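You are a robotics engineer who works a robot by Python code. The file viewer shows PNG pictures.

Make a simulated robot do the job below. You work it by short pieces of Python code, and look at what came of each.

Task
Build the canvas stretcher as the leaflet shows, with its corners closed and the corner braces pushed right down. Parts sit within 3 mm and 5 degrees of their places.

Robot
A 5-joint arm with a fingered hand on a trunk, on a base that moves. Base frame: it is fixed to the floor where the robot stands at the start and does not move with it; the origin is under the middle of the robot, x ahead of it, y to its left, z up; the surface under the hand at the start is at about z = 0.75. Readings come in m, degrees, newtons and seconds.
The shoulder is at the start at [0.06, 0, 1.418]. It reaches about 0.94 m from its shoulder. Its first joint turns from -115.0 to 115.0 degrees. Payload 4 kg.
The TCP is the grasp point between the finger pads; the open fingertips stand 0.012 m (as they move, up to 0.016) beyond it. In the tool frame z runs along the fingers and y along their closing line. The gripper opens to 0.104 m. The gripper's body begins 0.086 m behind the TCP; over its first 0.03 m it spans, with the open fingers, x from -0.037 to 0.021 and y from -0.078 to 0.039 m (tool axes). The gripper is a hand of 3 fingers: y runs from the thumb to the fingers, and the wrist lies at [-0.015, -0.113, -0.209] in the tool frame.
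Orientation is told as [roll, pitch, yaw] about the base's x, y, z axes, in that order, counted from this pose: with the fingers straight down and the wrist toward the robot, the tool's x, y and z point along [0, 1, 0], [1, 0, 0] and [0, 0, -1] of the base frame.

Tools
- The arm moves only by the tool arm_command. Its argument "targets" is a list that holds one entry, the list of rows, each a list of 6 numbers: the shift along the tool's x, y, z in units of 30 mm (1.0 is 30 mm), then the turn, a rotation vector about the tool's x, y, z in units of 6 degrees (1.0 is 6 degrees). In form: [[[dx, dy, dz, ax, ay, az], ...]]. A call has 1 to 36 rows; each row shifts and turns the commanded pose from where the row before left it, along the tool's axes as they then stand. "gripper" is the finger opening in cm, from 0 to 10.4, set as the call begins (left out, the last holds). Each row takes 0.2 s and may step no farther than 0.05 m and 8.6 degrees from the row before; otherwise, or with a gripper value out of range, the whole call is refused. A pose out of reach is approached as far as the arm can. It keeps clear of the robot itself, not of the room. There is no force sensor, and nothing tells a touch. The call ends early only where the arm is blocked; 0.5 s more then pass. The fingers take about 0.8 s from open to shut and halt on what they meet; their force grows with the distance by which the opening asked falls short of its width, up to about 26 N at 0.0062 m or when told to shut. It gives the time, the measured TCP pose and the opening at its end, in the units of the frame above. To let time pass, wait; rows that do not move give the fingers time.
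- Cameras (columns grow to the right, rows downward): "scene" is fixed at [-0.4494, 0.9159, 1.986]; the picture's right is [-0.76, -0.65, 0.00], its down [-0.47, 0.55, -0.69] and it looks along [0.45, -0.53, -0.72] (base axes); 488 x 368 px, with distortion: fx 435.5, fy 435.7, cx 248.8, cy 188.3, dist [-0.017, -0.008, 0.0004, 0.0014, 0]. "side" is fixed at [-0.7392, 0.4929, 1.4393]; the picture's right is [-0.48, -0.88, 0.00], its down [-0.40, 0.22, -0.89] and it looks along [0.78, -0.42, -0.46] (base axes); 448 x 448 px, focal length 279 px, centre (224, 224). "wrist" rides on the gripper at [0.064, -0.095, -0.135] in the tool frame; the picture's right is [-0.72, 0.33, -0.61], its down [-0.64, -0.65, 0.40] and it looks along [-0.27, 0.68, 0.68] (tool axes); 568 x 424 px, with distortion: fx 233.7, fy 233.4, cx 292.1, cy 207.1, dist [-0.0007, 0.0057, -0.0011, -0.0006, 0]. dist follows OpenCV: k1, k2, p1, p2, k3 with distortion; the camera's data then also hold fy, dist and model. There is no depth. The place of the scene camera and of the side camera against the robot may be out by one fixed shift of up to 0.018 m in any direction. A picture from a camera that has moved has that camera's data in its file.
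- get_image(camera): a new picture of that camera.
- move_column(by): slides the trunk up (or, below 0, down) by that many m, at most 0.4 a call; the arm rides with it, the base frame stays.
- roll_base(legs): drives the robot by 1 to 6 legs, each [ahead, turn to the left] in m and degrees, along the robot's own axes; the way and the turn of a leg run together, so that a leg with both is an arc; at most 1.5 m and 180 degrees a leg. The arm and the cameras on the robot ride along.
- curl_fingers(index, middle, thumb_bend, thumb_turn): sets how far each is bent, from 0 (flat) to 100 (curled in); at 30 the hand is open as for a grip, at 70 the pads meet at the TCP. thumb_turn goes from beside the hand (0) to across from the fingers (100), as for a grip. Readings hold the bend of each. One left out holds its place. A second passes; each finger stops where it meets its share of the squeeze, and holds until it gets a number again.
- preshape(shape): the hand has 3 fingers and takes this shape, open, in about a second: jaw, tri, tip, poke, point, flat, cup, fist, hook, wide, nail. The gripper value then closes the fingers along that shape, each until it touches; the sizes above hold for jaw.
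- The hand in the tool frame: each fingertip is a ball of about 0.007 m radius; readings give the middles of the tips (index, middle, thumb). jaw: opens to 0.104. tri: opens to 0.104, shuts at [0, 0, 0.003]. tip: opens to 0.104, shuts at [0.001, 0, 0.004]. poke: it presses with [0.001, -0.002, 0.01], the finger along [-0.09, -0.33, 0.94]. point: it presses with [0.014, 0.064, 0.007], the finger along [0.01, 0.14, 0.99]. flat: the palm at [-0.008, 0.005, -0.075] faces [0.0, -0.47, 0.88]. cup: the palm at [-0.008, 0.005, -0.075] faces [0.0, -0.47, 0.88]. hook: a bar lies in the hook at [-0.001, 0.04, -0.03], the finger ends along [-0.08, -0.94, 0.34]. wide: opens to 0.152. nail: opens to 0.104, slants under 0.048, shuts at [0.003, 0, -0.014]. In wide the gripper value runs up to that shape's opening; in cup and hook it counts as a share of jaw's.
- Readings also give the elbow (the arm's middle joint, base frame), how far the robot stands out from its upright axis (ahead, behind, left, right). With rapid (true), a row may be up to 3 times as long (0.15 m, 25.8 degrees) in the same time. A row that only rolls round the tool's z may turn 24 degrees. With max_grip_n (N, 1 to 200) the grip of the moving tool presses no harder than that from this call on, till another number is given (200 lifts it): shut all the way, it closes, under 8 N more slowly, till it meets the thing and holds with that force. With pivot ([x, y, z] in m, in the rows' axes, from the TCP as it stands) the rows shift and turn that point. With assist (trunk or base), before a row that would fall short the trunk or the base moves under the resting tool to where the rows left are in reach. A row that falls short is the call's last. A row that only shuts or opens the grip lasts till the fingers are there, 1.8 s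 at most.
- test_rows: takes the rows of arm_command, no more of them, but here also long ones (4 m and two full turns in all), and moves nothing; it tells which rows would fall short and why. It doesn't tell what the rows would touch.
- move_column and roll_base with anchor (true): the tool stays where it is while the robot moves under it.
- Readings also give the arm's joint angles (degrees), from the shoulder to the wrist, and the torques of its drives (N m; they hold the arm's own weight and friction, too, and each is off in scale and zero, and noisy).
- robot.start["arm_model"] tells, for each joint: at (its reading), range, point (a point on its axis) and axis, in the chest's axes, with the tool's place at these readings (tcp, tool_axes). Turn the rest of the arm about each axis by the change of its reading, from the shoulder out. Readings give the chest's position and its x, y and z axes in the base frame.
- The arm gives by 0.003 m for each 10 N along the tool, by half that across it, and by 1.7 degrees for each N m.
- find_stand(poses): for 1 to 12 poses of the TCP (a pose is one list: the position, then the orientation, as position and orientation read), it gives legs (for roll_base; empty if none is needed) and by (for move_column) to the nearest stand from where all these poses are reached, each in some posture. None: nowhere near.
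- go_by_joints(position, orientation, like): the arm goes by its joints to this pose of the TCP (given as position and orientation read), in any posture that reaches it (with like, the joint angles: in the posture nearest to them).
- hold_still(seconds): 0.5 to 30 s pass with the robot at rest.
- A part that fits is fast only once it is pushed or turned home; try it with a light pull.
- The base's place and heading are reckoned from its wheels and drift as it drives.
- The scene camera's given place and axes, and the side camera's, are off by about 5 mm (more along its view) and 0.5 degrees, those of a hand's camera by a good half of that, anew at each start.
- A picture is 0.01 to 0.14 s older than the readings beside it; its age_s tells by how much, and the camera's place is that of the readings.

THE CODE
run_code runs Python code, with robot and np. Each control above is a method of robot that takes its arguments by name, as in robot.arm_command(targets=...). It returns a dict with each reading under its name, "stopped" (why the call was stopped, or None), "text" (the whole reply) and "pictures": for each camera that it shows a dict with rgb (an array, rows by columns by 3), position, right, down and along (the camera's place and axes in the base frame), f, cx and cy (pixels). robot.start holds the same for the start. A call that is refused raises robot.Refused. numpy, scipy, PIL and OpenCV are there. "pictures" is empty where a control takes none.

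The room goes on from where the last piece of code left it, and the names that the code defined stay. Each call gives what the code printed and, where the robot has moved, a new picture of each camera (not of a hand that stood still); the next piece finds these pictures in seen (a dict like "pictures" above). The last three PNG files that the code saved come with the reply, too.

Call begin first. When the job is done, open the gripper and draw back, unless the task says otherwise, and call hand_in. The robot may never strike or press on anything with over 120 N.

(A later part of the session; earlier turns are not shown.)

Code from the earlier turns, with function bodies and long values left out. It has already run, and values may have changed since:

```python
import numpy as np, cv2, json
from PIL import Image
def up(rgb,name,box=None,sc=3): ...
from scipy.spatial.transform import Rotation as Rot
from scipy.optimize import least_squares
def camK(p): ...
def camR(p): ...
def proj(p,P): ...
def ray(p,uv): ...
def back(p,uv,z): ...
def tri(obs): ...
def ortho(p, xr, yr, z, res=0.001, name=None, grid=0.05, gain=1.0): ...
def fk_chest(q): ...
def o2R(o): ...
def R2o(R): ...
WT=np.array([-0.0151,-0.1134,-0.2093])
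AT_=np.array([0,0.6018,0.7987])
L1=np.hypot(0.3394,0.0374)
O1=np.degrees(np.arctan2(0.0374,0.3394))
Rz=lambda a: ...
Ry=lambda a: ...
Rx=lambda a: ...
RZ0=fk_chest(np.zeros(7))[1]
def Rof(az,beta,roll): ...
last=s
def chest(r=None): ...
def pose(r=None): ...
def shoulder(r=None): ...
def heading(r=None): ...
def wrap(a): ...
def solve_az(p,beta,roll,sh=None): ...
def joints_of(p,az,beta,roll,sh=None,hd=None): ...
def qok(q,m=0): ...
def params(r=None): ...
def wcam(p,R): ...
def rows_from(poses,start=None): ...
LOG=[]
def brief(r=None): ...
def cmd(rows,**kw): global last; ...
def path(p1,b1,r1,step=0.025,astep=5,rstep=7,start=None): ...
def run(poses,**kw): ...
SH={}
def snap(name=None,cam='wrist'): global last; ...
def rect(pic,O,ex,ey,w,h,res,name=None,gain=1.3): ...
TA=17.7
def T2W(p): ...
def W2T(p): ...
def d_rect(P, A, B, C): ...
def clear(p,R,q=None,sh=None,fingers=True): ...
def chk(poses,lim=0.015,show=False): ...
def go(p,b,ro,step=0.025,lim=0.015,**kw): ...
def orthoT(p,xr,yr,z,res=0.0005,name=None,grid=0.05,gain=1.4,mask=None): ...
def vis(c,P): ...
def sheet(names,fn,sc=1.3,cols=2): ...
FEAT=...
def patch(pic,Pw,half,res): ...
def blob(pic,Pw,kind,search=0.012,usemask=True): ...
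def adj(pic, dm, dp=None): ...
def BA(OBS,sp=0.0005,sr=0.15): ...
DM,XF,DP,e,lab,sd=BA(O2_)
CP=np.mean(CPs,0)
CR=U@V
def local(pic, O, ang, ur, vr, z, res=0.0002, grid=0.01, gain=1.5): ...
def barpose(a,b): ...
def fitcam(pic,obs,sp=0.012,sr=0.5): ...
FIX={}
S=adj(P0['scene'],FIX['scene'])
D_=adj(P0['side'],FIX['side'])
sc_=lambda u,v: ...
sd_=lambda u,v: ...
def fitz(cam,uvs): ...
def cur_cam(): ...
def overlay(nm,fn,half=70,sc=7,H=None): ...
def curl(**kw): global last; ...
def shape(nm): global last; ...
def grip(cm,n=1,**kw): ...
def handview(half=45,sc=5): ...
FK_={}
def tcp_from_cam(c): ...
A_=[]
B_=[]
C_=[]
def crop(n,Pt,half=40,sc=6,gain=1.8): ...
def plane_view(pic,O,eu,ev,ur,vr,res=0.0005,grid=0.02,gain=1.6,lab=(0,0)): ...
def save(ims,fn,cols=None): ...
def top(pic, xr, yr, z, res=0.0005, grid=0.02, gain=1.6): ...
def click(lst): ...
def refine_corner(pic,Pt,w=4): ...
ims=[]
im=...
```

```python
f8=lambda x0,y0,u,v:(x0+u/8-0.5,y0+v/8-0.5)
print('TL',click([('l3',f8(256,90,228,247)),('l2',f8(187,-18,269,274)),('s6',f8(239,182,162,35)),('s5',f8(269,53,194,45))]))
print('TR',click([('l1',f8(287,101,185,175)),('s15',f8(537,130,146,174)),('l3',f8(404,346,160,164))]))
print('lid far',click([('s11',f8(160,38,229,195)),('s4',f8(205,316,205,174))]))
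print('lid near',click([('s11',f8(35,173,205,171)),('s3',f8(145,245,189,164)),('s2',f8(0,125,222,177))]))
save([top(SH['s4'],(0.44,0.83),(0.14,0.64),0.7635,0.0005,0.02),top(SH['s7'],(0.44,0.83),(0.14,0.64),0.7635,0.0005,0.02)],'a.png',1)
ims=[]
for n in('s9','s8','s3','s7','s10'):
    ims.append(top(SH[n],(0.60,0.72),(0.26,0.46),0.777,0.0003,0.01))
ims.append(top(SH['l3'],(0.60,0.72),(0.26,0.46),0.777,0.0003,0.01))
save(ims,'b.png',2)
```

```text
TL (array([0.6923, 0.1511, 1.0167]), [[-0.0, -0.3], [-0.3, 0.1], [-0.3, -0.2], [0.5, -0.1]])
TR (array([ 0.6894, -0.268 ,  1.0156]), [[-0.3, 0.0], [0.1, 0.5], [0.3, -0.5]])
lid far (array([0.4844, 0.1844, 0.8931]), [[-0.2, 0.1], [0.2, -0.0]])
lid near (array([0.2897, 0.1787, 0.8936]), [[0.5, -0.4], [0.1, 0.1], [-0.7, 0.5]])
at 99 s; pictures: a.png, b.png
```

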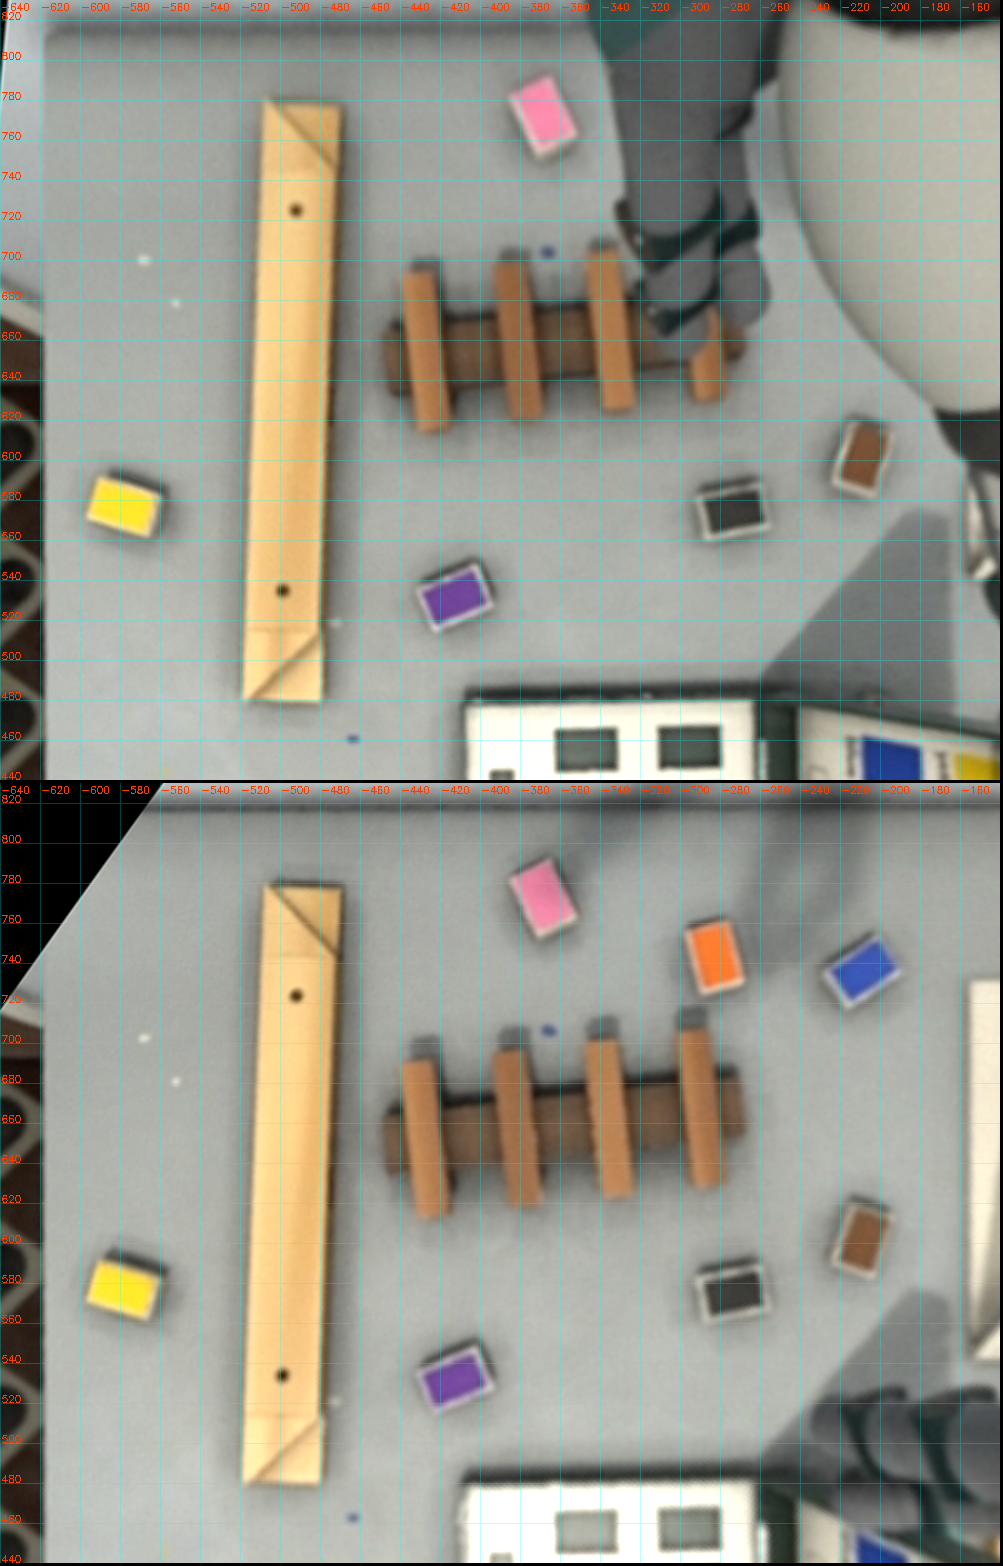

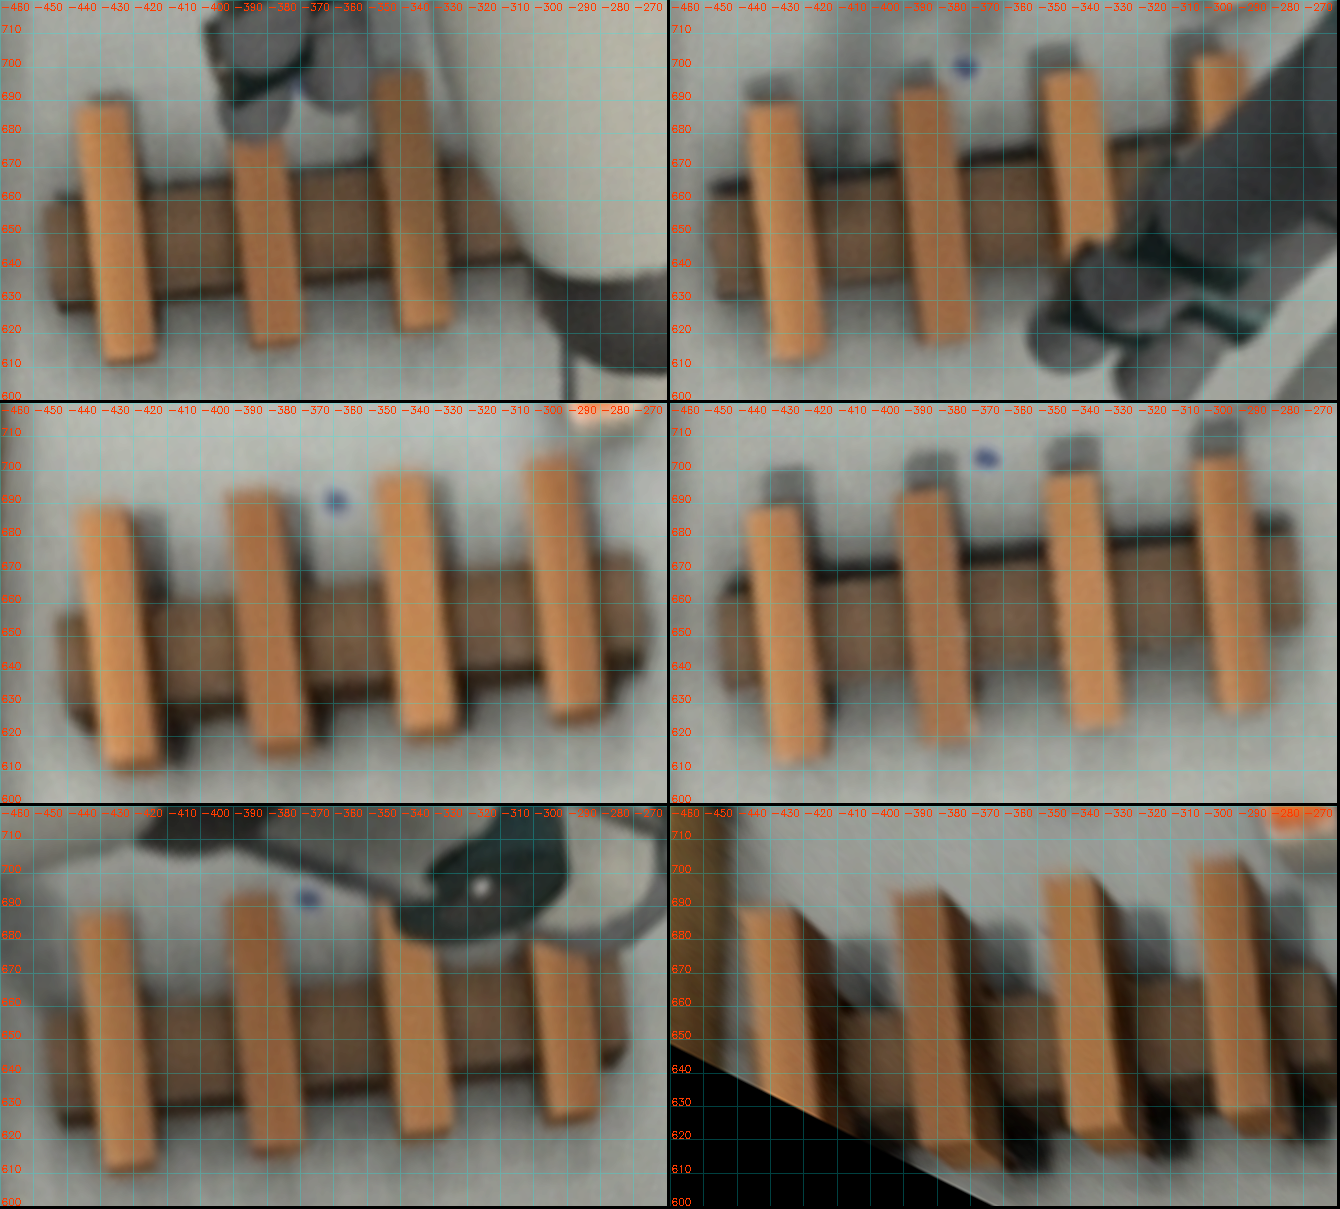

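```python
ZT=0.7505; ZB=0.7685
class St: pass
st=St(); st.th=-TA; st.t=np.zeros(3); st.open=0.104; st.held=None; st.chs=[]
def O2T(p): return np.array(p,float)@Rz(st.th).T+st.t
def camT(c):
    q=dict(c); R=Rz(st.th); q['position']=R@c['position']+st.t
    for k in('right','down','along'): q[k]=R@c[k]
    return q
def toT0(c):
    q=dict(c); q['position']=W2T(c['position'])
    for k in('right','down','along'): q[k]=W2T(c[k])
    return q
SH={n:toT0(c) for n,c in SH.items()}; S=toT0(S); D_=toT0(D_)
FT={k:(W2T(v),FEAT[k][1]) for k,v in XF.items()}
# from here on everything is in the table frame
T2W=lambda p:np.array(p,float)
def fixcam(nm,pic=None):
    pic=pic or robot.get_image(camera=nm)['pictures'][nm]; c=dict(S if nm=='scene' else D_); c['rgb']=pic['rgb']; return c
def shoulder(r=None):
    c,A=chest(); st.chs.append(c[:2]+A[:2,0]*0.06)
    xy=np.mean(np.unique(np.array(st.chs),axis=0),0); return O2T([xy[0],xy[1],c[2]])
def heading(r=None):
    c,A=chest(); return np.degrees(np.arctan2(A[1,0],A[0,0]))+st.th
def poseT():
    p,R=pose(); return O2T(p),Rz(st.th)@R
def look(name=None):
    pic=snap(); c=camT(adj(pic,DM)); c['tcp']=tcp_from_cam(c)
    if name: SH[name]=c
    return c
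def par_of(p,R,sh=None):
    sh=shoulder() if sh is None else sh
    a=R@AT_; W=p+R@WT-sh; az=np.degrees(np.arctan2(W[1],W[0]))
    b=np.degrees(np.arctan2(a[0]*np.cos(np.radians(az))+a[1]*np.sin(np.radians(az)),a[2]))%360
    M=(Rz(az)@Ry(b)).T@R@RZ0.T; ro=np.degrees(np.arctan2(M[1,0]-M[0,1],M[0,0]+M[1,1]))
    return az,b,ro
def sync():
    c=look(); st.cmd=c['tcp']; return c
def itp(y,ys,vals): 
    v=np.array(vals); return np.array([np.interp(y,ys,v[:,0]),np.interp(y,ys,v[:,1])])
def hand_spheres(yf=None,yt=None):
    yf=st.open/2+0.007 if yf is None else yf; yt=st.open/2+0.007 if yt is None else yt
    ys=[0.007,0.014,0.0245,0.032,0.059,0.082]
    PIP=itp(yf,ys,[(0.028,-0.032),(0.032,-0.032),(0.040,-0.033),(0.047,-0.033),(0.058,-0.04),(0.064,-0.044)])
    DIP=itp(yf,ys,[(0.02,-0.007),(0.026,-0.007),(0.036,-0.008),(0.043,-0.008),(0.065,-0.013),(0.077,-0.023)])
    TIP=np.array([yf,np.interp(yf,[0.059,0.082],[0.0038,-0.006])]); MCP=np.array([0.031,-0.076])
    H=[]
    for x,nm in((0.006,'i'),(-0.0107,'m')):
        H+=[(nm+'tip',(x,*TIP),0.007),(nm+'dip',(x,*DIP),0.008),(nm+'mid',(x,*(DIP+PIP)/2),0.008),(nm+'pip',(x,*PIP),0.009),(nm+'prox',(x,*(PIP+MCP)/2),0.009),(nm+'mcp',(x,*MCP),0.013)]
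    ys=[0.007,0.014,0.0246,0.033,0.059]
    TM=itp(yt,ys,[(-0.033,-0.049),(-0.036,-0.049),(-0.041,-0.052),(-0.044,-0.053),(-0.048,-0.054)]); TI=itp(yt,ys,[(-0.02,-0.015),(-0.026,-0.016),(-0.036,-0.016),(-0.040,-0.016),(-0.058,-0.02)])
    H+=[('ttip',(0,-yt,0.003),0.007),('tip_j',(0,*TI),0.009),('tmid',(0,*(TI+TM)/2),0.009),('tmcp',(0.002,*TM),0.011),('tbase',(0.004,-0.03,-0.075),0.018)]
    for x in(-0.014,0.008):
        for y,z in((0.012,-0.088),(-0.008,-0.1),(-0.028,-0.112)): H.append(('palm',(x,y,z),0.017))
    H+=[('body',(-0.015,-0.06,-0.138),0.038),('body',(-0.015,-0.08,-0.165),0.037),('wrist',tuple(WT),0.04),('cam',(0.066,-0.10,-0.142),0.022),('cam',(0.035,-0.085,-0.15),0.02)]
    return [h[0] for h in H],np.array([h[1] for h in H],float),np.array([h[2] for h in H])
def box(c,ang,size,R=None): return (np.array(c,float),Rz(ang) if R is None else R,np.array(size,float)/2)
def d_box(P,b):
    c,R,h=b; Q=np.abs((P-c)@R)-h
    return np.linalg.norm(np.maximum(Q,0),axis=1)+np.minimum(Q.max(1),0)
OB={'leaf':box([0.6175,-0.0585,0.885],0,(0.003,0.421,0.303),Rz(-0.3)@Ry(29.8)),'plate':box([0.6375,-0.05,0.7525],0,(0.194,0.43,0.005)),
'wall':box([1.329,0,1],0,(1,4,3)),'table':box([0.5235,0.132,0.73],0,(0.597,0.982,0.041)),
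'lid':box([0.387,0.222,0.828],0,(0.197,0.022,0.148),Rz(1.7)@Rx(26)),'pbox':box([0.384,0.333,0.759],1.7,(0.197,0.15,0.018)),
'teal':box([0.461,0.005,0.757],-55,(0.033,0.024,0.014)),'red':box([0.463,0.2016,0.757],-35,(0.033,0.024,0.014)),'blue':box([0.736,0.2084,0.757],-57,(0.033,0.024,0.014)),
'orng':box([0.7437,0.2827,0.757],14,(0.033,0.024,0.014)),'pink':box([0.7735,0.3686,0.757],24,(0.033,0.024,0.014)),'brown':box([0.6015,0.2083,0.757],-15,(0.033,0.024,0.014)),
'black':box([0.576,0.274,0.757],-82,(0.033,0.024,0.014)),'purple':box([0.5314,0.413,0.757],-68,(0.033,0.024,0.014)),'yel':box([0.577,0.579,0.757],75,(0.033,0.024,0.014)),
'cup':box([0.463,-0.322,0.77],0,(0.042,0.042,0.04)),'eraser':box([0.68,-0.305,0.757],0,(0.045,0.045,0.016)),'green':box([0.74,-0.305,0.757],90,(0.033,0.024,0.014)),'brush':box([0.378,0.527,0.757],87,(0.126,0.014,0.014)),
'rest':box([0.659,0.358,0.759],-83.6,(0.176,0.032,0.017))}
for gy in(0.085,-0.167):
    OB['gus%d'%(gy*1000)]=box([0.675,gy,0.858],0,(0.036,0.006,0.225),Ry(-16.8)); OB['gusb%d'%(gy*1000)]=box([0.645,gy,0.81],0,(0.12,0.006,0.11))
DIM={'L1':(0.3,0.036,0.018),'L2':(0.3,0.036,0.018),'S1':(0.24,0.036,0.018),'S2':(0.24,0.036,0.018),'CB':(0.19,0.03,0.018)}
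for i in range(4): DIM['B%d'%i]=(0.076,0.016,0.01)
# part poses: x,y,angle of the long axis; for bars the inner edge lies at +90 deg from that axis
PP={'L2':[0.3595,-0.0661,100.7],'L1':[0.6284,0.4937,177.88],'S1':[0.4555,-0.1637,-87.14],'S2':[0.7827,-0.0457,-88.88],'CB':[0.372,0.1325,-4.4],
'B0':[0.651,0.4255,6.4],'B1':[0.656,0.381,6.4],'B2':[0.661,0.336,6.4],'B3':[0.666,0.291,6.4]}
PZ={k:(ZT+0.009 if k[0]!='B' else 0.773) for k in PP}
def obstacles(skip=()):
    o=dict(OB)
    for k,v in PP.items():
        if not(st.held and st.held[0]==k): o[k]=box([v[0],v[1],PZ[k]],v[2],DIM[k])
    return {k:v for k,v in o.items() if k not in skip}
def body_pts(p,R,sh,hs):
    nm,C,rr=hs; P=p+C@R.T; az,b,ro=par_of(p,R,sh); q=joints_of(p,az,b,ro,sh); nm=list(nm)
    if q is not None:
        W=p+R@WT; d=np.array([np.cos(np.radians(az)),np.sin(np.radians(az)),0]); a=np.radians(q[1]+O1)
        E=sh+L1*(d*np.sin(a)+np.array([0,0,np.cos(a)])); ts=np.linspace(0.18,1,9)
        P=np.r_[P,[W+(E-W)*t for t in ts]]; rr=np.r_[rr,np.linspace(0.047,0.06,9)]; nm+=['fore']*9
    if st.held:
        k,hp,hR=st.held; l,w,h=DIM[k]; G=np.array([[x,y,z] for x in np.linspace(-l/2,l/2,int(l/0.012)) for y in(-w/2,w/2) for z in(-h/2,h/2)])
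        P=np.r_[P,p+(hp+G@hR.T)@R.T]; rr=np.r_[rr,np.zeros(len(G))]; nm+=['held']*len(G)
    return nm,P,rr
def clearance(poses,skip=(),hs=None,sh=None):
    hs=hs or hand_spheres(); sh=shoulder() if sh is None else sh; m={}; ob=obstacles(skip)
    for p,R in poses:
        nm,P,rr=body_pts(p,R,sh,hs); isheld=np.array([n=='held' for n in nm])
        for k,b in ob.items():
            d=d_box(P,b)-rr
            for tag,sel in(('',~isheld),('*',isheld)):
                if sel.any():
                    dd=np.where(sel,d,9); i=dd.argmin()
                    if dd[i]<m.get(k+tag,(9,))[0]: m[k+tag]=(round(float(dd[i]),4),nm[i])
    return dict(sorted(m.items(),key=lambda kv:kv[1][0]))
def near(m,lim=0.02): return {k:v for k,v in m.items() if v[0]<lim}
def cur():
    p,R=st.cmd; az,b,ro=par_of(p,R); return p.copy(),b,ro
def run(poses,**kw):
    for i in range(0,len(poses),36):
        ch=poses[i:i+36]; r=cmd(rows_from(ch,st.cmd),**kw); st.cmd=ch[-1]
        if r['stopped']:
            sync(); raise RuntimeError('stopped: %s'%r['stopped'])
    return r
def densify(ps,n=3):
    out=[];p0,R0_=st.cmd
    for p,R in ps:
        rv=Rot.from_matrix(R0_.T@R).as_rotvec()
        for t in np.linspace(0,1,n+1)[1:]: out.append((p0+(p-p0)*t,R0_@Rot.from_rotvec(rv*t).as_matrix()))
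        p0,R0_=p,R
    return out
def go(p,b=None,ro=None,step=0.025,lim=0.01,ok=(),hs=None,quiet=False,**kw):
    c=cur(); b=c[1] if b is None else b; ro=c[2] if ro is None else ro
    sc=min(1,step/0.02); ps=path(p,b,ro,step,max(5*sc,1),max(7*sc,1.5),start=c); m=clearance(densify(ps),hs=hs)
    bad={k:v for k,v in m.items() if v[0]<lim and k not in ok}
    if bad: raise ValueError('too close %s'%bad)
    r=run(ps,**kw); pm,Rm=poseT()
    if not quiet: print('at',np.round(st.cmd[0],4),'b %.1f ro %.1f'%(b,ro),'err mm',np.round((pm-st.cmd[0])*1000,1),'deg',np.round(np.degrees(Rot.from_matrix(Rm@st.cmd[1].T).as_rotvec()),1),'w',r['gripper_width'],near(m,0.008))
    return r
def grip(cm,n=1,**kw):
    r=cmd([[0]*6]*n,gripper=float(cm),**kw); st.open=r['gripper_width']; return r
GC=np.array([-0.001,0,0.0036])
def solve_grasp(G,caz,tilt=0,sh=None,gc=GC):
    # G: middle between the tips; caz: azimuth of thumb->fingers; tilt>0: fingers lower than thumb
    sh=shoulder() if sh is None else sh; G=np.array(G,float)
    y=np.array([np.cos(np.radians(caz))*np.cos(np.radians(tilt)),np.sin(np.radians(caz))*np.cos(np.radians(tilt)),-np.sin(np.radians(tilt))])
    psi=wrap(caz-np.degrees(np.arctan2(G[1]-sh[1],G[0]-sh[0])))
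    x0=[143+tilt,-psi*1.25] if abs(psi)<90 else [217-tilt,wrap(-wrap(psi-180)*1.25+180)]
    def build(x):
        p=G.copy()
        for _ in range(5): az=solve_az(p,x[0],x[1],sh); R=Rof(az,x[0],x[1]); p=G-R@gc
        return p,R,az
    sol=least_squares(lambda x:build(x)[1][:,1]-y,x0); p,R,az=build(sol.x)
    return dict(p=p,R=R,b=sol.x[0],ro=sol.x[1],az=az,psi=wrap(caz-az),err=np.linalg.norm(sol.fun),lean=np.degrees(np.arcsin(R[2,0])),q=joints_of(p,az,sol.x[0],sol.x[1],sh))
c=sync(); print(st.cmd[0],cur(),shoulder(),heading())
for k in('S1','L2'):
    g=solve_grasp([*PP[k][:2],0.762],wrap(PP[k][2]+90) if k=='S1' else PP[k][2]-90); print(k,{a:b for a,b in g.items() if a!='R'},near(clearance([(g['p'],g['R'])],hs=hand_spheres(0.032,0.032))))
def drawbox(im,c,b,col=(255,0,0),sc=1):
    cc,R,h=b; V=np.array([[x,y,z] for x in(-1,1) for y in(-1,1) for z in(-1,1)])*h@R.T+cc; uv=(proj(c,V)+0.5)*sc
    for i in range(8):
        for j in(1,2,4):
            if i&j==0 and uv[i].min()>-500 and uv[i|j].min()>-500: cv2.line(im,tuple(uv[i].astype(int).tolist()),tuple(uv[i|j].astype(int).tolist()),col,1)
def show(c,sc=2,boxes=True,gain=1.4):
    im=cv2.resize(np.clip(c['rgb']*float(gain),0,255).astype(np.uint8),None,fx=sc,fy=sc,interpolation=cv2.INTER_CUBIC)
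    if boxes:
        for k,b in obstacles(('wall',)).items(): drawbox(im,c,b,(255,0,0),sc)
    return im
save([show(SH['s7'],2.5)],'a.png'); save([show(S,4)[280:1450,50:1250]],'b.png')
```

```text
[0.3002 0.443  1.151 ] (array([0.3002, 0.443 , 1.151 ]), np.float64(164.62976659794796), np.float64(9.885722691420996)) [ 0.0577 -0.0177  1.419 ] -17.7
S1 {'p': array([ 0.4554, -0.1616,  0.7651]), 'b': np.float64(139.43597616566834), 'ro': np.float64(-28.354018546985117), 'az': np.float64(-19.42450026513718), 'psi': np.float64(22.284500265137183), 'err': np.float64(2.5265560208784994e-07), 'lean': np.float64(-17.98435476084233), 'q': array([  1.7245,  99.8421,   0.    ,  90.8502,   0.    , -51.2563, -28.354 ])} {'table': (0.0021, 'itip'), 'S1': (0.007, 'ttip'), 'L2': (0.0142, 'tip_j')}
L2 {'p': array([ 0.3591, -0.0642,  0.7652]), 'b': np.float64(140.3874708458309), 'ro': np.float64(-24.465130778870538), 'az': np.float64(-8.608715292634242), 'psi': np.float64(19.308715292634247), 'err': np.float64(4.7315996169804864e-08), 'lean': np.float64(-15.30577753855181), 'q': array([ -9.0913, 103.9843,   0.    , 104.4173,   0.    , -68.0141, -24.4651])} {'table': (0.0025, 'itip'), 'L2': (0.007, 'ttip')}
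at 99 s; pictures: a.png, b.png
```

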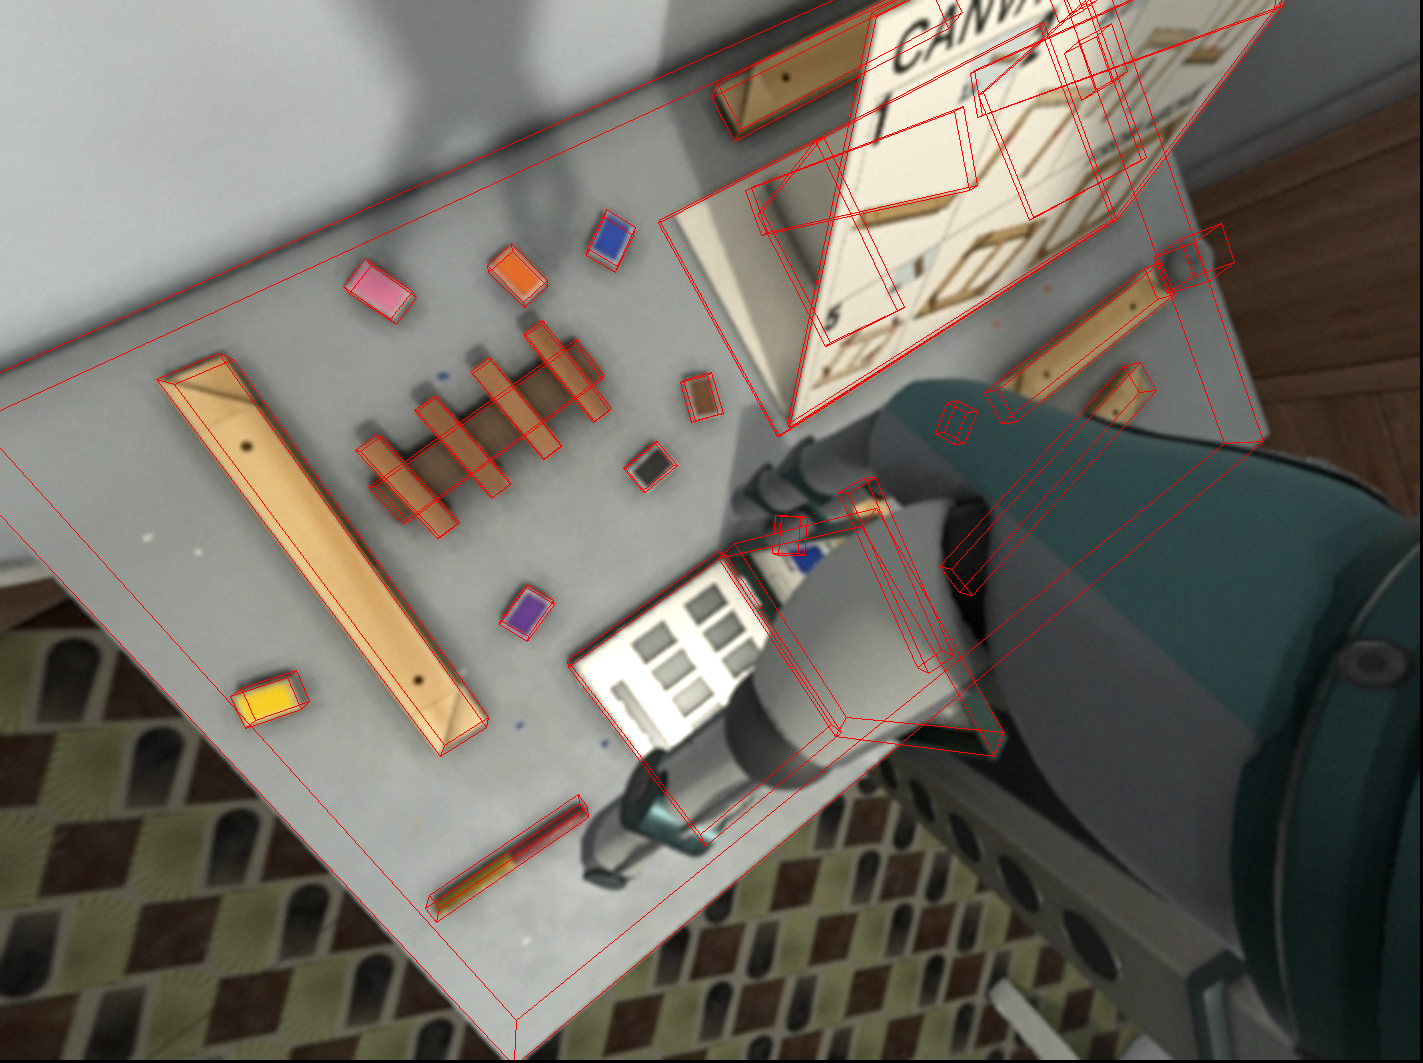

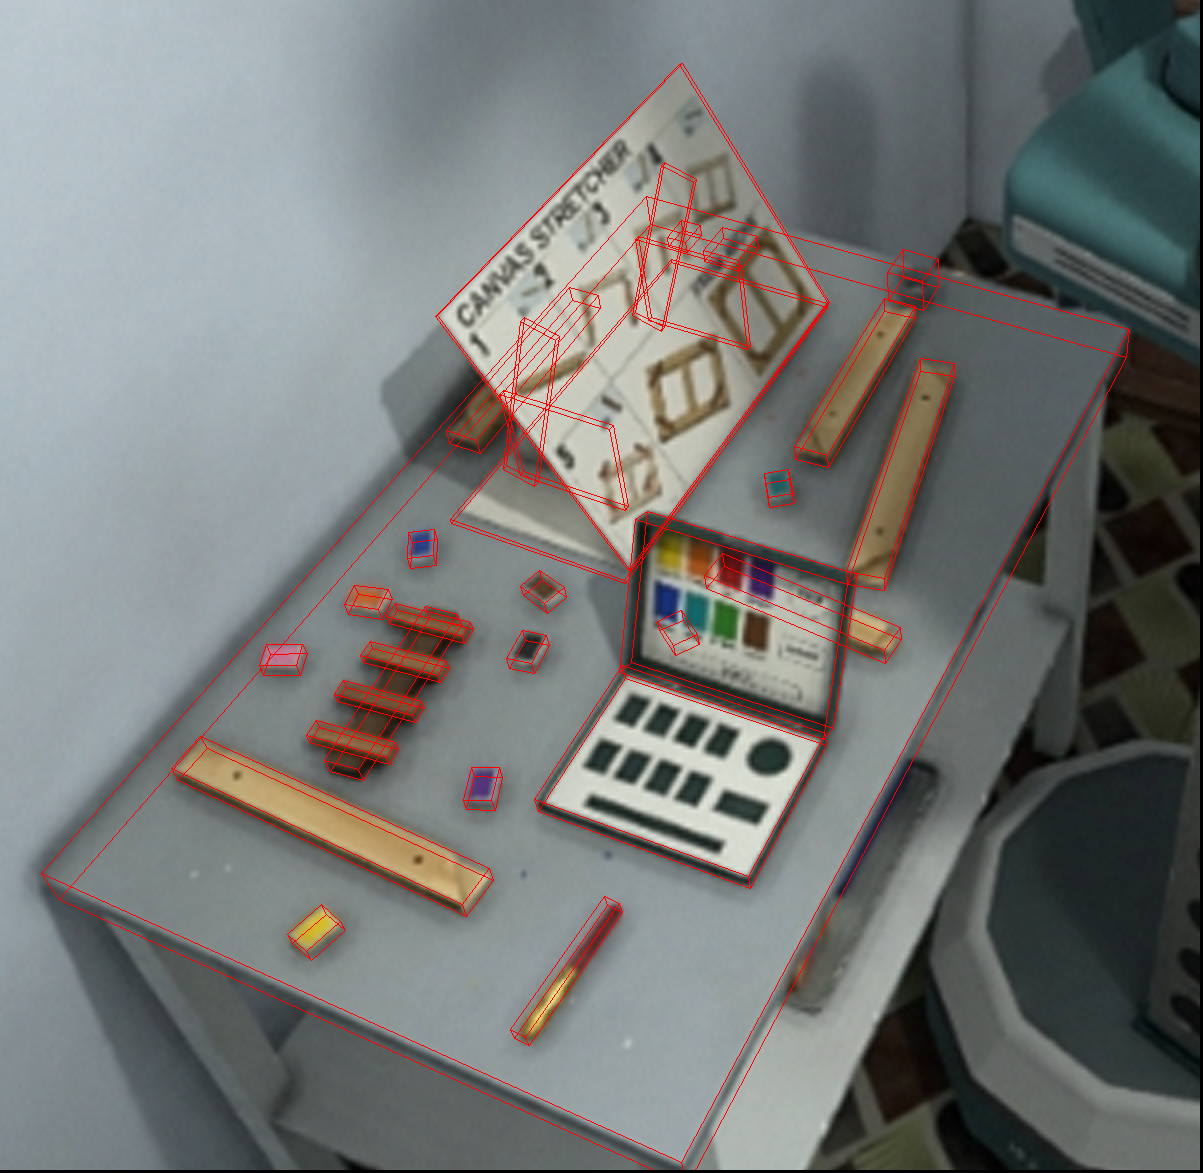

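```python
HS={'L1':0.094,'L2':0.094,'S1':0.064,'S2':0.064}
def uvec(a): return np.array([np.cos(np.radians(a)),np.sin(np.radians(a)),0])
def holes_of(k,pp=None,z=None):
    x,y,a=pp or PP[k]; c=np.array([x,y,ZB if z is None else z]); return [c-HS[k]*uvec(a),c+HS[k]*uvec(a)]
def find_holes(c,k,pp=None,search=0.008,z=None,usemask=True):
    out=[]
    for h in holes_of(k,pp,z):
        try: b=blob(c,h,'hole',search,usemask)
        except Exception: b=None
        out.append(None if b is None else b[1])
    return out
def fit_holes(cams,k,pp=None,search=0.008,upd=True,usemask=True,z=None):
    if isinstance(cams,dict): cams=[cams]
    H=[[],[]]
    for c in cams:
        for i,h in enumerate(find_holes(c,k,pp,search,z,usemask)):
            if h is not None: H[i].append(h)
    if not(H[0] and H[1]): print(k,'holes seen',H); return None
    a,b=np.mean(H[0],0),np.mean(H[1],0); r=[(a[0]+b[0])/2,(a[1]+b[1])/2,np.degrees(np.arctan2(b[1]-a[1],b[0]-a[0]))]
    print(k,np.round(r,4),'spacing err mm %.1f'%((np.linalg.norm(b-a)-2*HS[k])*1000),'moved',np.round((np.array(r[:2])-PP[k][:2])*1000,1),'%.2f'%wrap(r[2]-PP[k][2]))
    if upd: PP[k]=[float(v) for v in r]
    return r
g=solve_grasp([*PP['S1'][:2],0.7615],wrap(PP['S1'][2]+90))
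go([0.36,0.0,1.08],150,0)
go(g['p']+[-0.02,0,0.12],g['b'],g['ro'],gripper=5.4); st.open=last['gripper_width']
go(g['p']+[0,0,0.04],g['b'],g['ro'])
c=look('g1'); print(c['tcp'][0]-st.cmd[0]); print(find_holes(c,'S1'),holes_of('S1'))
im=show(c,2.5)
def drawtips(im,c,sc):
    p,R=c['tcp']
    for t in last['fingertips']:
        P=p+R@np.array(t); uv=(proj(c,[P])[0]+0.5)*sc; d=np.linalg.norm(P-c['position'])
        cv2.circle(im,(int(uv[0]),int(uv[1])),int(0.007/d*c['f']*sc),(0,255,0),1)
drawtips(im,c,2.5); save([im],'a.png')
```

```text
Traceback (most recent call last):
  File "code24", line 25, in <module>
    go([0.36,0.0,1.08],150,0)
    ~~^^^^^^^^^^^^^^^^^^^^^^^
  File "code23", line 121, in go
    sc=min(1,step/0.02); ps=path(p,b,ro,step,max(5*sc,1),max(7*sc,1.5),start=c); m=clearance(densify(ps),hs=hs)
                            ~~~~^^^^^^^^^^^^^^^^^^^^^^^^^^^^^^^^^^^^^^^^^^^^^^^
  File "code5", line 23, in path
    if not qok(q,-1): raise ValueError('joint limit at %s b %.1f ro %.1f q %s'%(p,b,ro,q))
                      ^^^^^^^^^^^^^^^^^^^^^^^^^^^^^^^^^^^^^^^^^^^^^^^^^^^^^^^^^^^^^^^^^^^^
ValueError: joint limit at [0.3443 0.1166 1.0987] b 153.8 ro 2.6 q [-39.7761  33.6232   0.     148.4857   0.     -28.259    2.6015]
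at 99 s; pictures: none, as the robot has not moved
```

```python
go([0.42,0.28,1.06],160,0)
go([0.43,0.0,0.98],150,0)
go(g['p']+[-0.02,0,0.12],g['b'],g['ro'],gripper=5.4); st.open=last['gripper_width']
go(g['p']+[0,0,0.04],g['b'],g['ro'])
c=look('g1'); print(c['tcp'][0]-st.cmd[0]); print(find_holes(c,'S1'),holes_of('S1'))
im=show(c,2.5)
def drawtips(im,c,sc):
    p,R=c['tcp']
    for t in last['fingertips']:
        P=p+R@np.array(t); uv=(proj(c,[P])[0]+0.5)*sc; d=np.linalg.norm(P-c['position'])
        cv2.circle(im,(int(uv[0]),int(uv[1])),int(0.007/d*c['f']*sc),(0,255,0),1)
drawtips(im,c,2.5); save([im],'a.png')
```

```text
at [0.42 0.28 1.06] b 160.0 ro 0.0 err mm [ 0.2 -4.7  0.7] deg [-0.2 -0.   0. ] w 0.0984 {}
at [0.43 0.   0.98] b 150.0 ro 0.0 err mm [-3.2  0.1  0.5] deg [-0.   0.2 -0.2] w 0.0984 {}
at [ 0.4354 -0.1616  0.8846] b 139.4 ro -28.4 err mm [-1.6 -0.6  1. ] deg [-0.1 -0.  -0. ] w 0.0536 {}
at [ 0.4554 -0.1616  0.8046] b 139.4 ro -28.4 err mm [-3.5 -3.2  1.4] deg [-0.   0.1 -0.5] w 0.0536 {}
[-0.004  -0.0039  0.0022]
[None, None] [array([ 0.4523, -0.0998,  0.7685]), array([ 0.4587, -0.2276,  0.7685])]
at 108 s; pictures: scene, wrist, side, a.png
```

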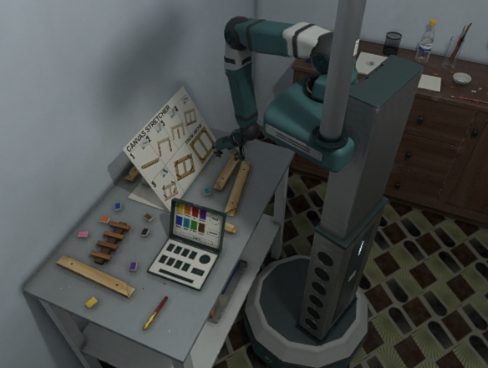

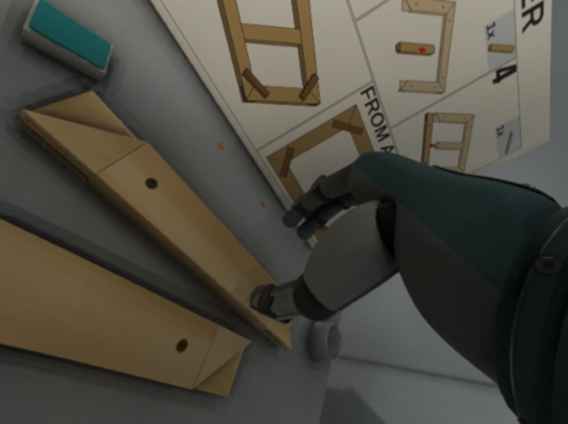

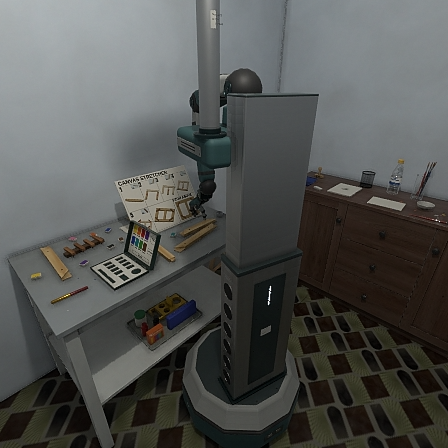

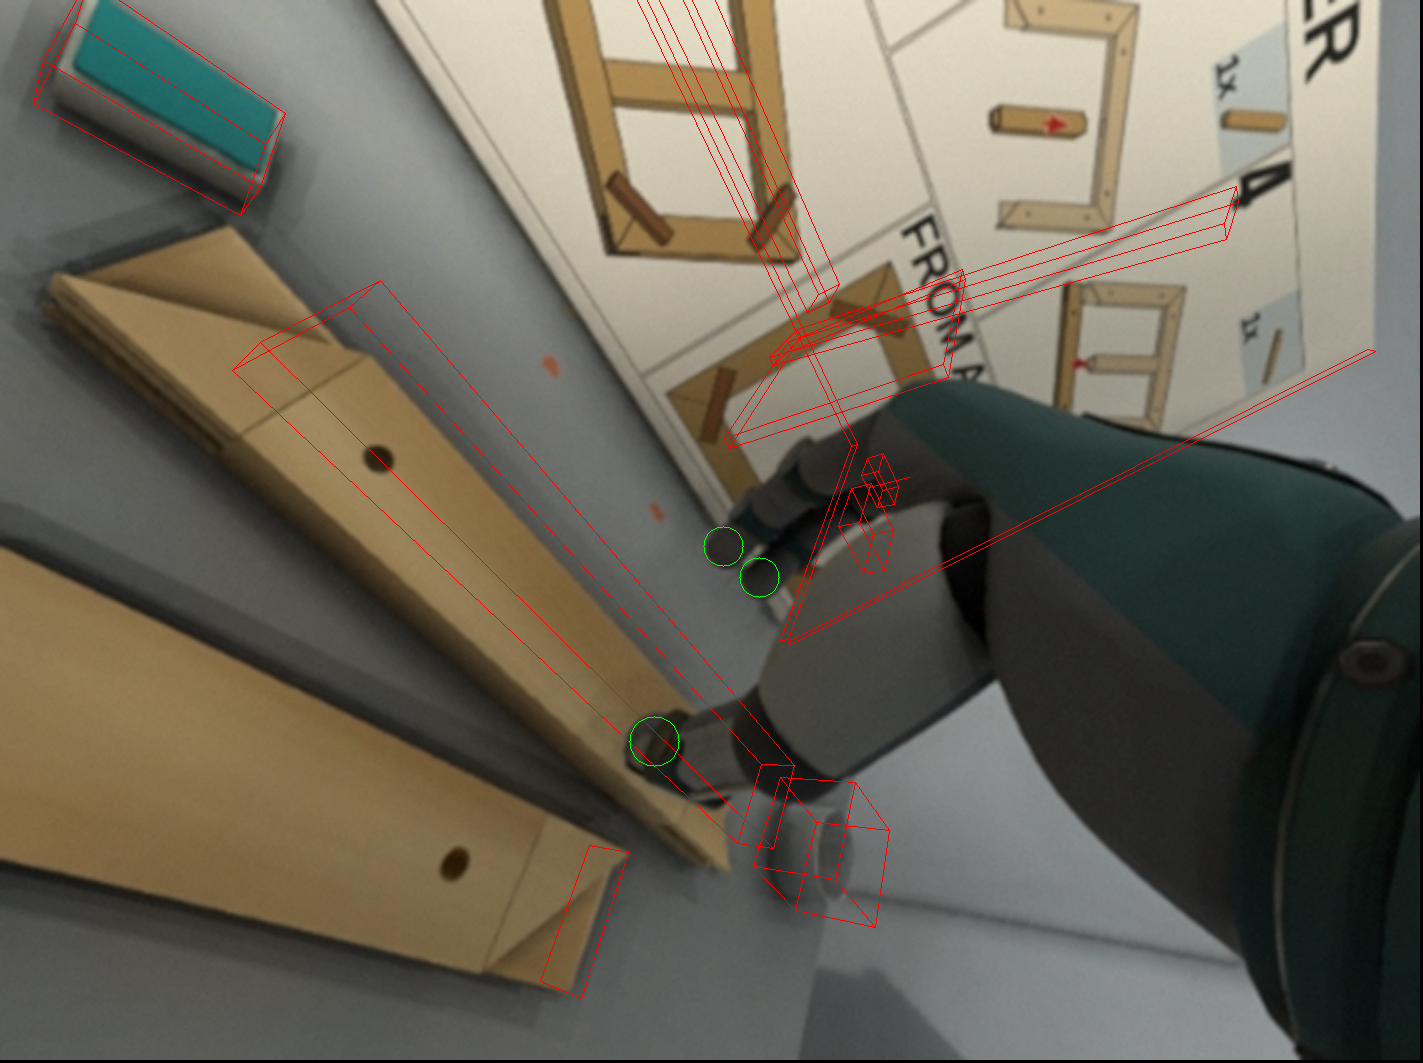

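```python
cs=fixcam('scene'); 
save([top(S,(0.22,0.56),(-0.36,0.2),ZB,0.0008,0.05),top(cs,(0.22,0.56),(-0.36,0.2),ZB,0.0008,0.05),top(SH['s15'],(0.22,0.56),(-0.36,0.2),ZB,0.0008,0.05),top(c,(0.22,0.56),(-0.36,0.2),ZB,0.0008,0.05)],'a.png',2)
for r in LOG[-5:]: print(r['clock'],r['position'],r['orientation'],r['joint angles'],r['chest position'],r['stopped']); 
print(LOG[-1]['text']);print(LOG[-2]['text'])
```

```text
98.8 [0.1517, 0.5129, 1.1508] [2.7, 21.8, 69.2] [-77.6, 40.8, 0.0, 103.2, 0.0, 20.7, 9.8] [0.0003, 0.0007, 1.419] None
101.2 [0.3166, 0.39, 1.0607] [-0.2, 17.1, 55.2] [-54.9, 47.5, 0.0, 114.5, 0.0, -1.9, -0.3] [-0.0001, 0.0007, 1.419] None
104.1 [0.4066, 0.1299, 0.9805] [0.0, 7.2, 17.9] [-18.1, 59.6, 0.0, 130.9, 0.0, -40.3, 0.2] [0.0003, 0.0004, 1.419] None
106.7 [0.4626, -0.0227, 0.8856] [-18.1, 0.0, 19.6] [2.8, 79.9, 0.0, 115.9, 0.0, -56.4, -28.5] [0.0005, 0.0001, 1.419] None
107.9 [0.4806, -0.0197, 0.806] [-18.0, 0.1, 20.1] [2.3, 92.8, 0.0, 99.7, 0.0, -53.0, -28.5] [0.0004, 0.0005, 1.419] None
clock: 107.9
position: [0.4806, -0.0197, 0.806]
orientation: [-18.0, 0.1, 20.1]
gripper_width: 0.0536
shape: jaw
bend: [49.0, 49.0, 50.0, 100.0]
fingertips: [[0.0059, 0.034, 0.0041], [-0.0111, 0.0341, 0.0042], [0.0, -0.035, 0.0032]]
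joint angles: [2.3, 92.8, 0.0, 99.7, 0.0, -53.0, -28.5]
joint torques: [-0.97, -18.0, 0.03, 0.65, -0.02, -0.74, 0.08]
elbow: [0.3977, -0.0125, 1.3639]
joints allow a turn about the tool's z of: [0.0, 0.0]
trunk travel left (down, up): [-0.931, 0.059]
robot x, y, heading: [0.0002, -0.0007, 0.2]
stands out: [0.546, 0.286, 0.326, 0.326]
chest position: [0.0004, 0.0005, 1.419]
chest axes: [[1.0, 0.0, -0.0001], [0.0, 1.0, -0.0001], [0.0001, 0.0001, 1.0]]
clock: 106.7
position: [0.4626, -0.0227, 0.8856]
orientation: [-18.1, 0.0, 19.6]
gripper_width: 0.0536
shape: jaw
bend: [49.0, 50.0, 50.0, 100.0]
fingertips: [[0.0059, 0.034, 0.0041], [-0.0111, 0.0341, 0.0042], [0.0, -0.035, 0.0032]]
joint angles: [2.8, 79.9, 0.0, 115.9, 0.0, -56.4, -28.5]
joint torques: [0.0, -17.2, -0.23, 0.82, 0.04, -0.69, -0.06]
elbow: [0.3988, -0.0151, 1.4438]
joints allow a turn about the tool's z of: [0.0, 0.0]
trunk travel left (down, up): [-0.931, 0.059]
robot x, y, heading: [0.0002, -0.0007, 0.2]
stands out: [0.53, 0.286, 0.326, 0.326]
chest position: [0.0005, 0.0001, 1.419]
chest axes: [[1.0, 0.0, -0.0001], [0.0, 1.0, 0.0002], [0.0001, -0.0002, 1.0]]
at 108 s; pictures: a.png
```

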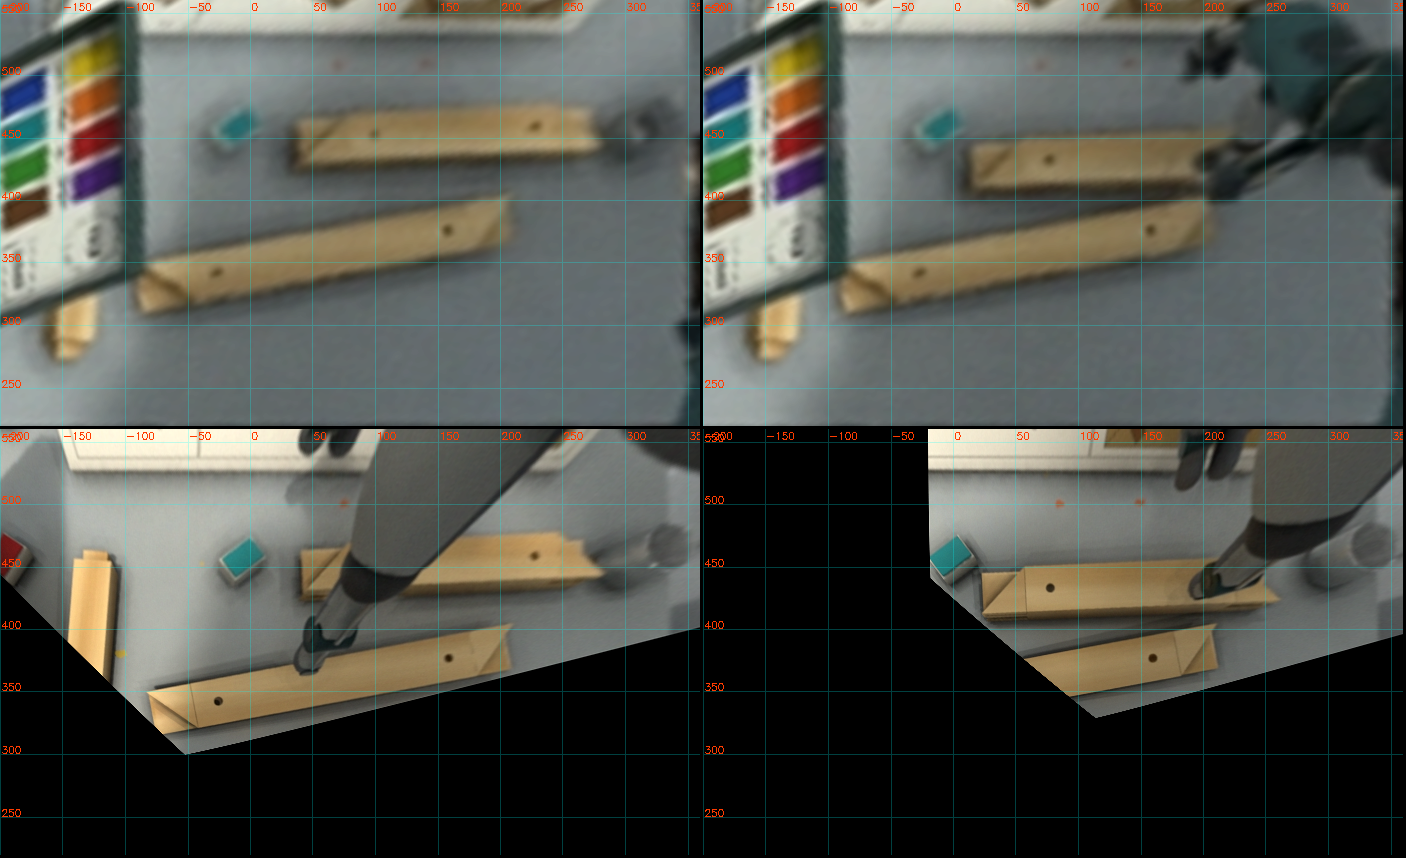

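```python
PP['S1']=[0.436,-0.142,-87.14]
c=sync(); p0,b0,r0=cur()
go(p0+[0,0,0.04],quiet=True); c=look(); print(np.round((c['tcp'][0]-st.cmd[0])*1000,1))
p1=st.cmd[0].copy()
for d in ([0,0.01,0],[0,0.02,0],[0,0.01,0],[0,0,0],[0,0.002,0],[0,0.004,0],[0,0.002,0],[0.01,0,0],[0,0,0],[0,0,0.01],[0,0,0],[0,0.08,0],[0,0,0],[-0.08,0,0],[0,0,0]):
    go(p1+d,quiet=True); c=look(); e1=(c['tcp'][0]-st.cmd[0])*1000; e0=(poseT()[0]-st.cmd[0])*1000
    last=robot.hold_still(seconds=0.6); c=look()
    print(d,'read',np.round(e0,1),'cam',np.round(e1,1),'later',np.round((c['tcp'][0]-st.cmd[0])*1000,1),np.round(np.degrees(Rot.from_matrix(c['tcp'][1]@st.cmd[1].T).as_rotvec()),2))
```

```text
[-0.7  1.  -2.6]
[0, 0.01, 0] read [ 0.8  0.2 -3.5] cam [-0.5 -0.1 -2.6] later [-0.5 -0.1 -2.6] [-0.1   0.01  0.17]
[0, 0.02, 0] read [ 1.1  1.3 -1.3] cam [ 1.9  1.2 -4. ] later [ 2.   0.9 -4. ] [-0.11  0.08  0.41]
[0, 0.01, 0] read [ 0.4  0.3 -1.4] cam [ 0.7  0.3 -0.6] later [ 1.8 -0.1 -1.3] [-0.25  0.15  0.34]
[0, 0, 0] read [ 1.6 -0.2 -1.4] cam [ 1.6 -0.  -1.3] later [ 1.4  0.3 -1.3] [-0.16  0.2   0.38]
[0, 0.002, 0] read [ 2.6 -0.5 -1.2] cam [ 2.  -0.8 -1.7] later [ 2.  -0.8 -1.7] [-0.12  0.05  0.15]
[0, 0.004, 0] read [ 0.5 -0.  -1.3] cam [ 1.2 -0.1  0.5] later [ 1.2 -0.2  0.5] [-0.2   0.14  0.47]
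[0, 0.002, 0] read [ 1.7  0.4 -1.3] cam [ 1.6 -0.  -1.1] later [ 1.5  0.1 -1. ] [-0.14  0.17  0.43]
[0.01, 0, 0] read [ 3.   0.3 -0.7] cam [1.2 0.5 0.1] later [1.  0.6 0.2] [-0.09  0.07  0.28]
[0, 0, 0] read [ 1.9  0.3 -1. ] cam [ 1.7  0.4 -0.8] later [ 1.2  0.4 -1. ] [-0.17  0.14  0.57]
[0, 0, 0.01] read [ 1.   0.3 -1.8] cam [ 2.1  1.1 -1.7] later [ 2.   1.3 -1.7] [-0.31  0.25  0.5 ]
[0, 0, 0] read [ 2.7  0.8 -2.1] cam [ 1.9  0.2 -2.8] later [ 1.7  0.4 -2.4] [-0.29  0.12  0.55]
[0, 0.08, 0] read [ 0.5  0.4 -0.9] cam [-0.5 -1.   0.3] later [-0.3 -0.5  0.3] [-0.32  0.07  0.27]
[0, 0, 0] read [0.2 0.9 2. ] cam [0.1 0.6 1. ] later [0.1 0.6 0.9] [-0.09  0.26  0.31]
[-0.08, 0, 0] read [ 1.5  0.8 -0.6] cam [ 0.7  0.6 -0.1] later [1.  0.1 1.3] [-0.19  0.19  0.31]
[0, 0, 0] read [ 0.3  1.3 -2.5] cam [-0.3  2.  -1.9] later [-0.2  2.3 -2. ] [-0.2   0.24  0.49]
at 129 s; pictures: scene, wrist, side
```

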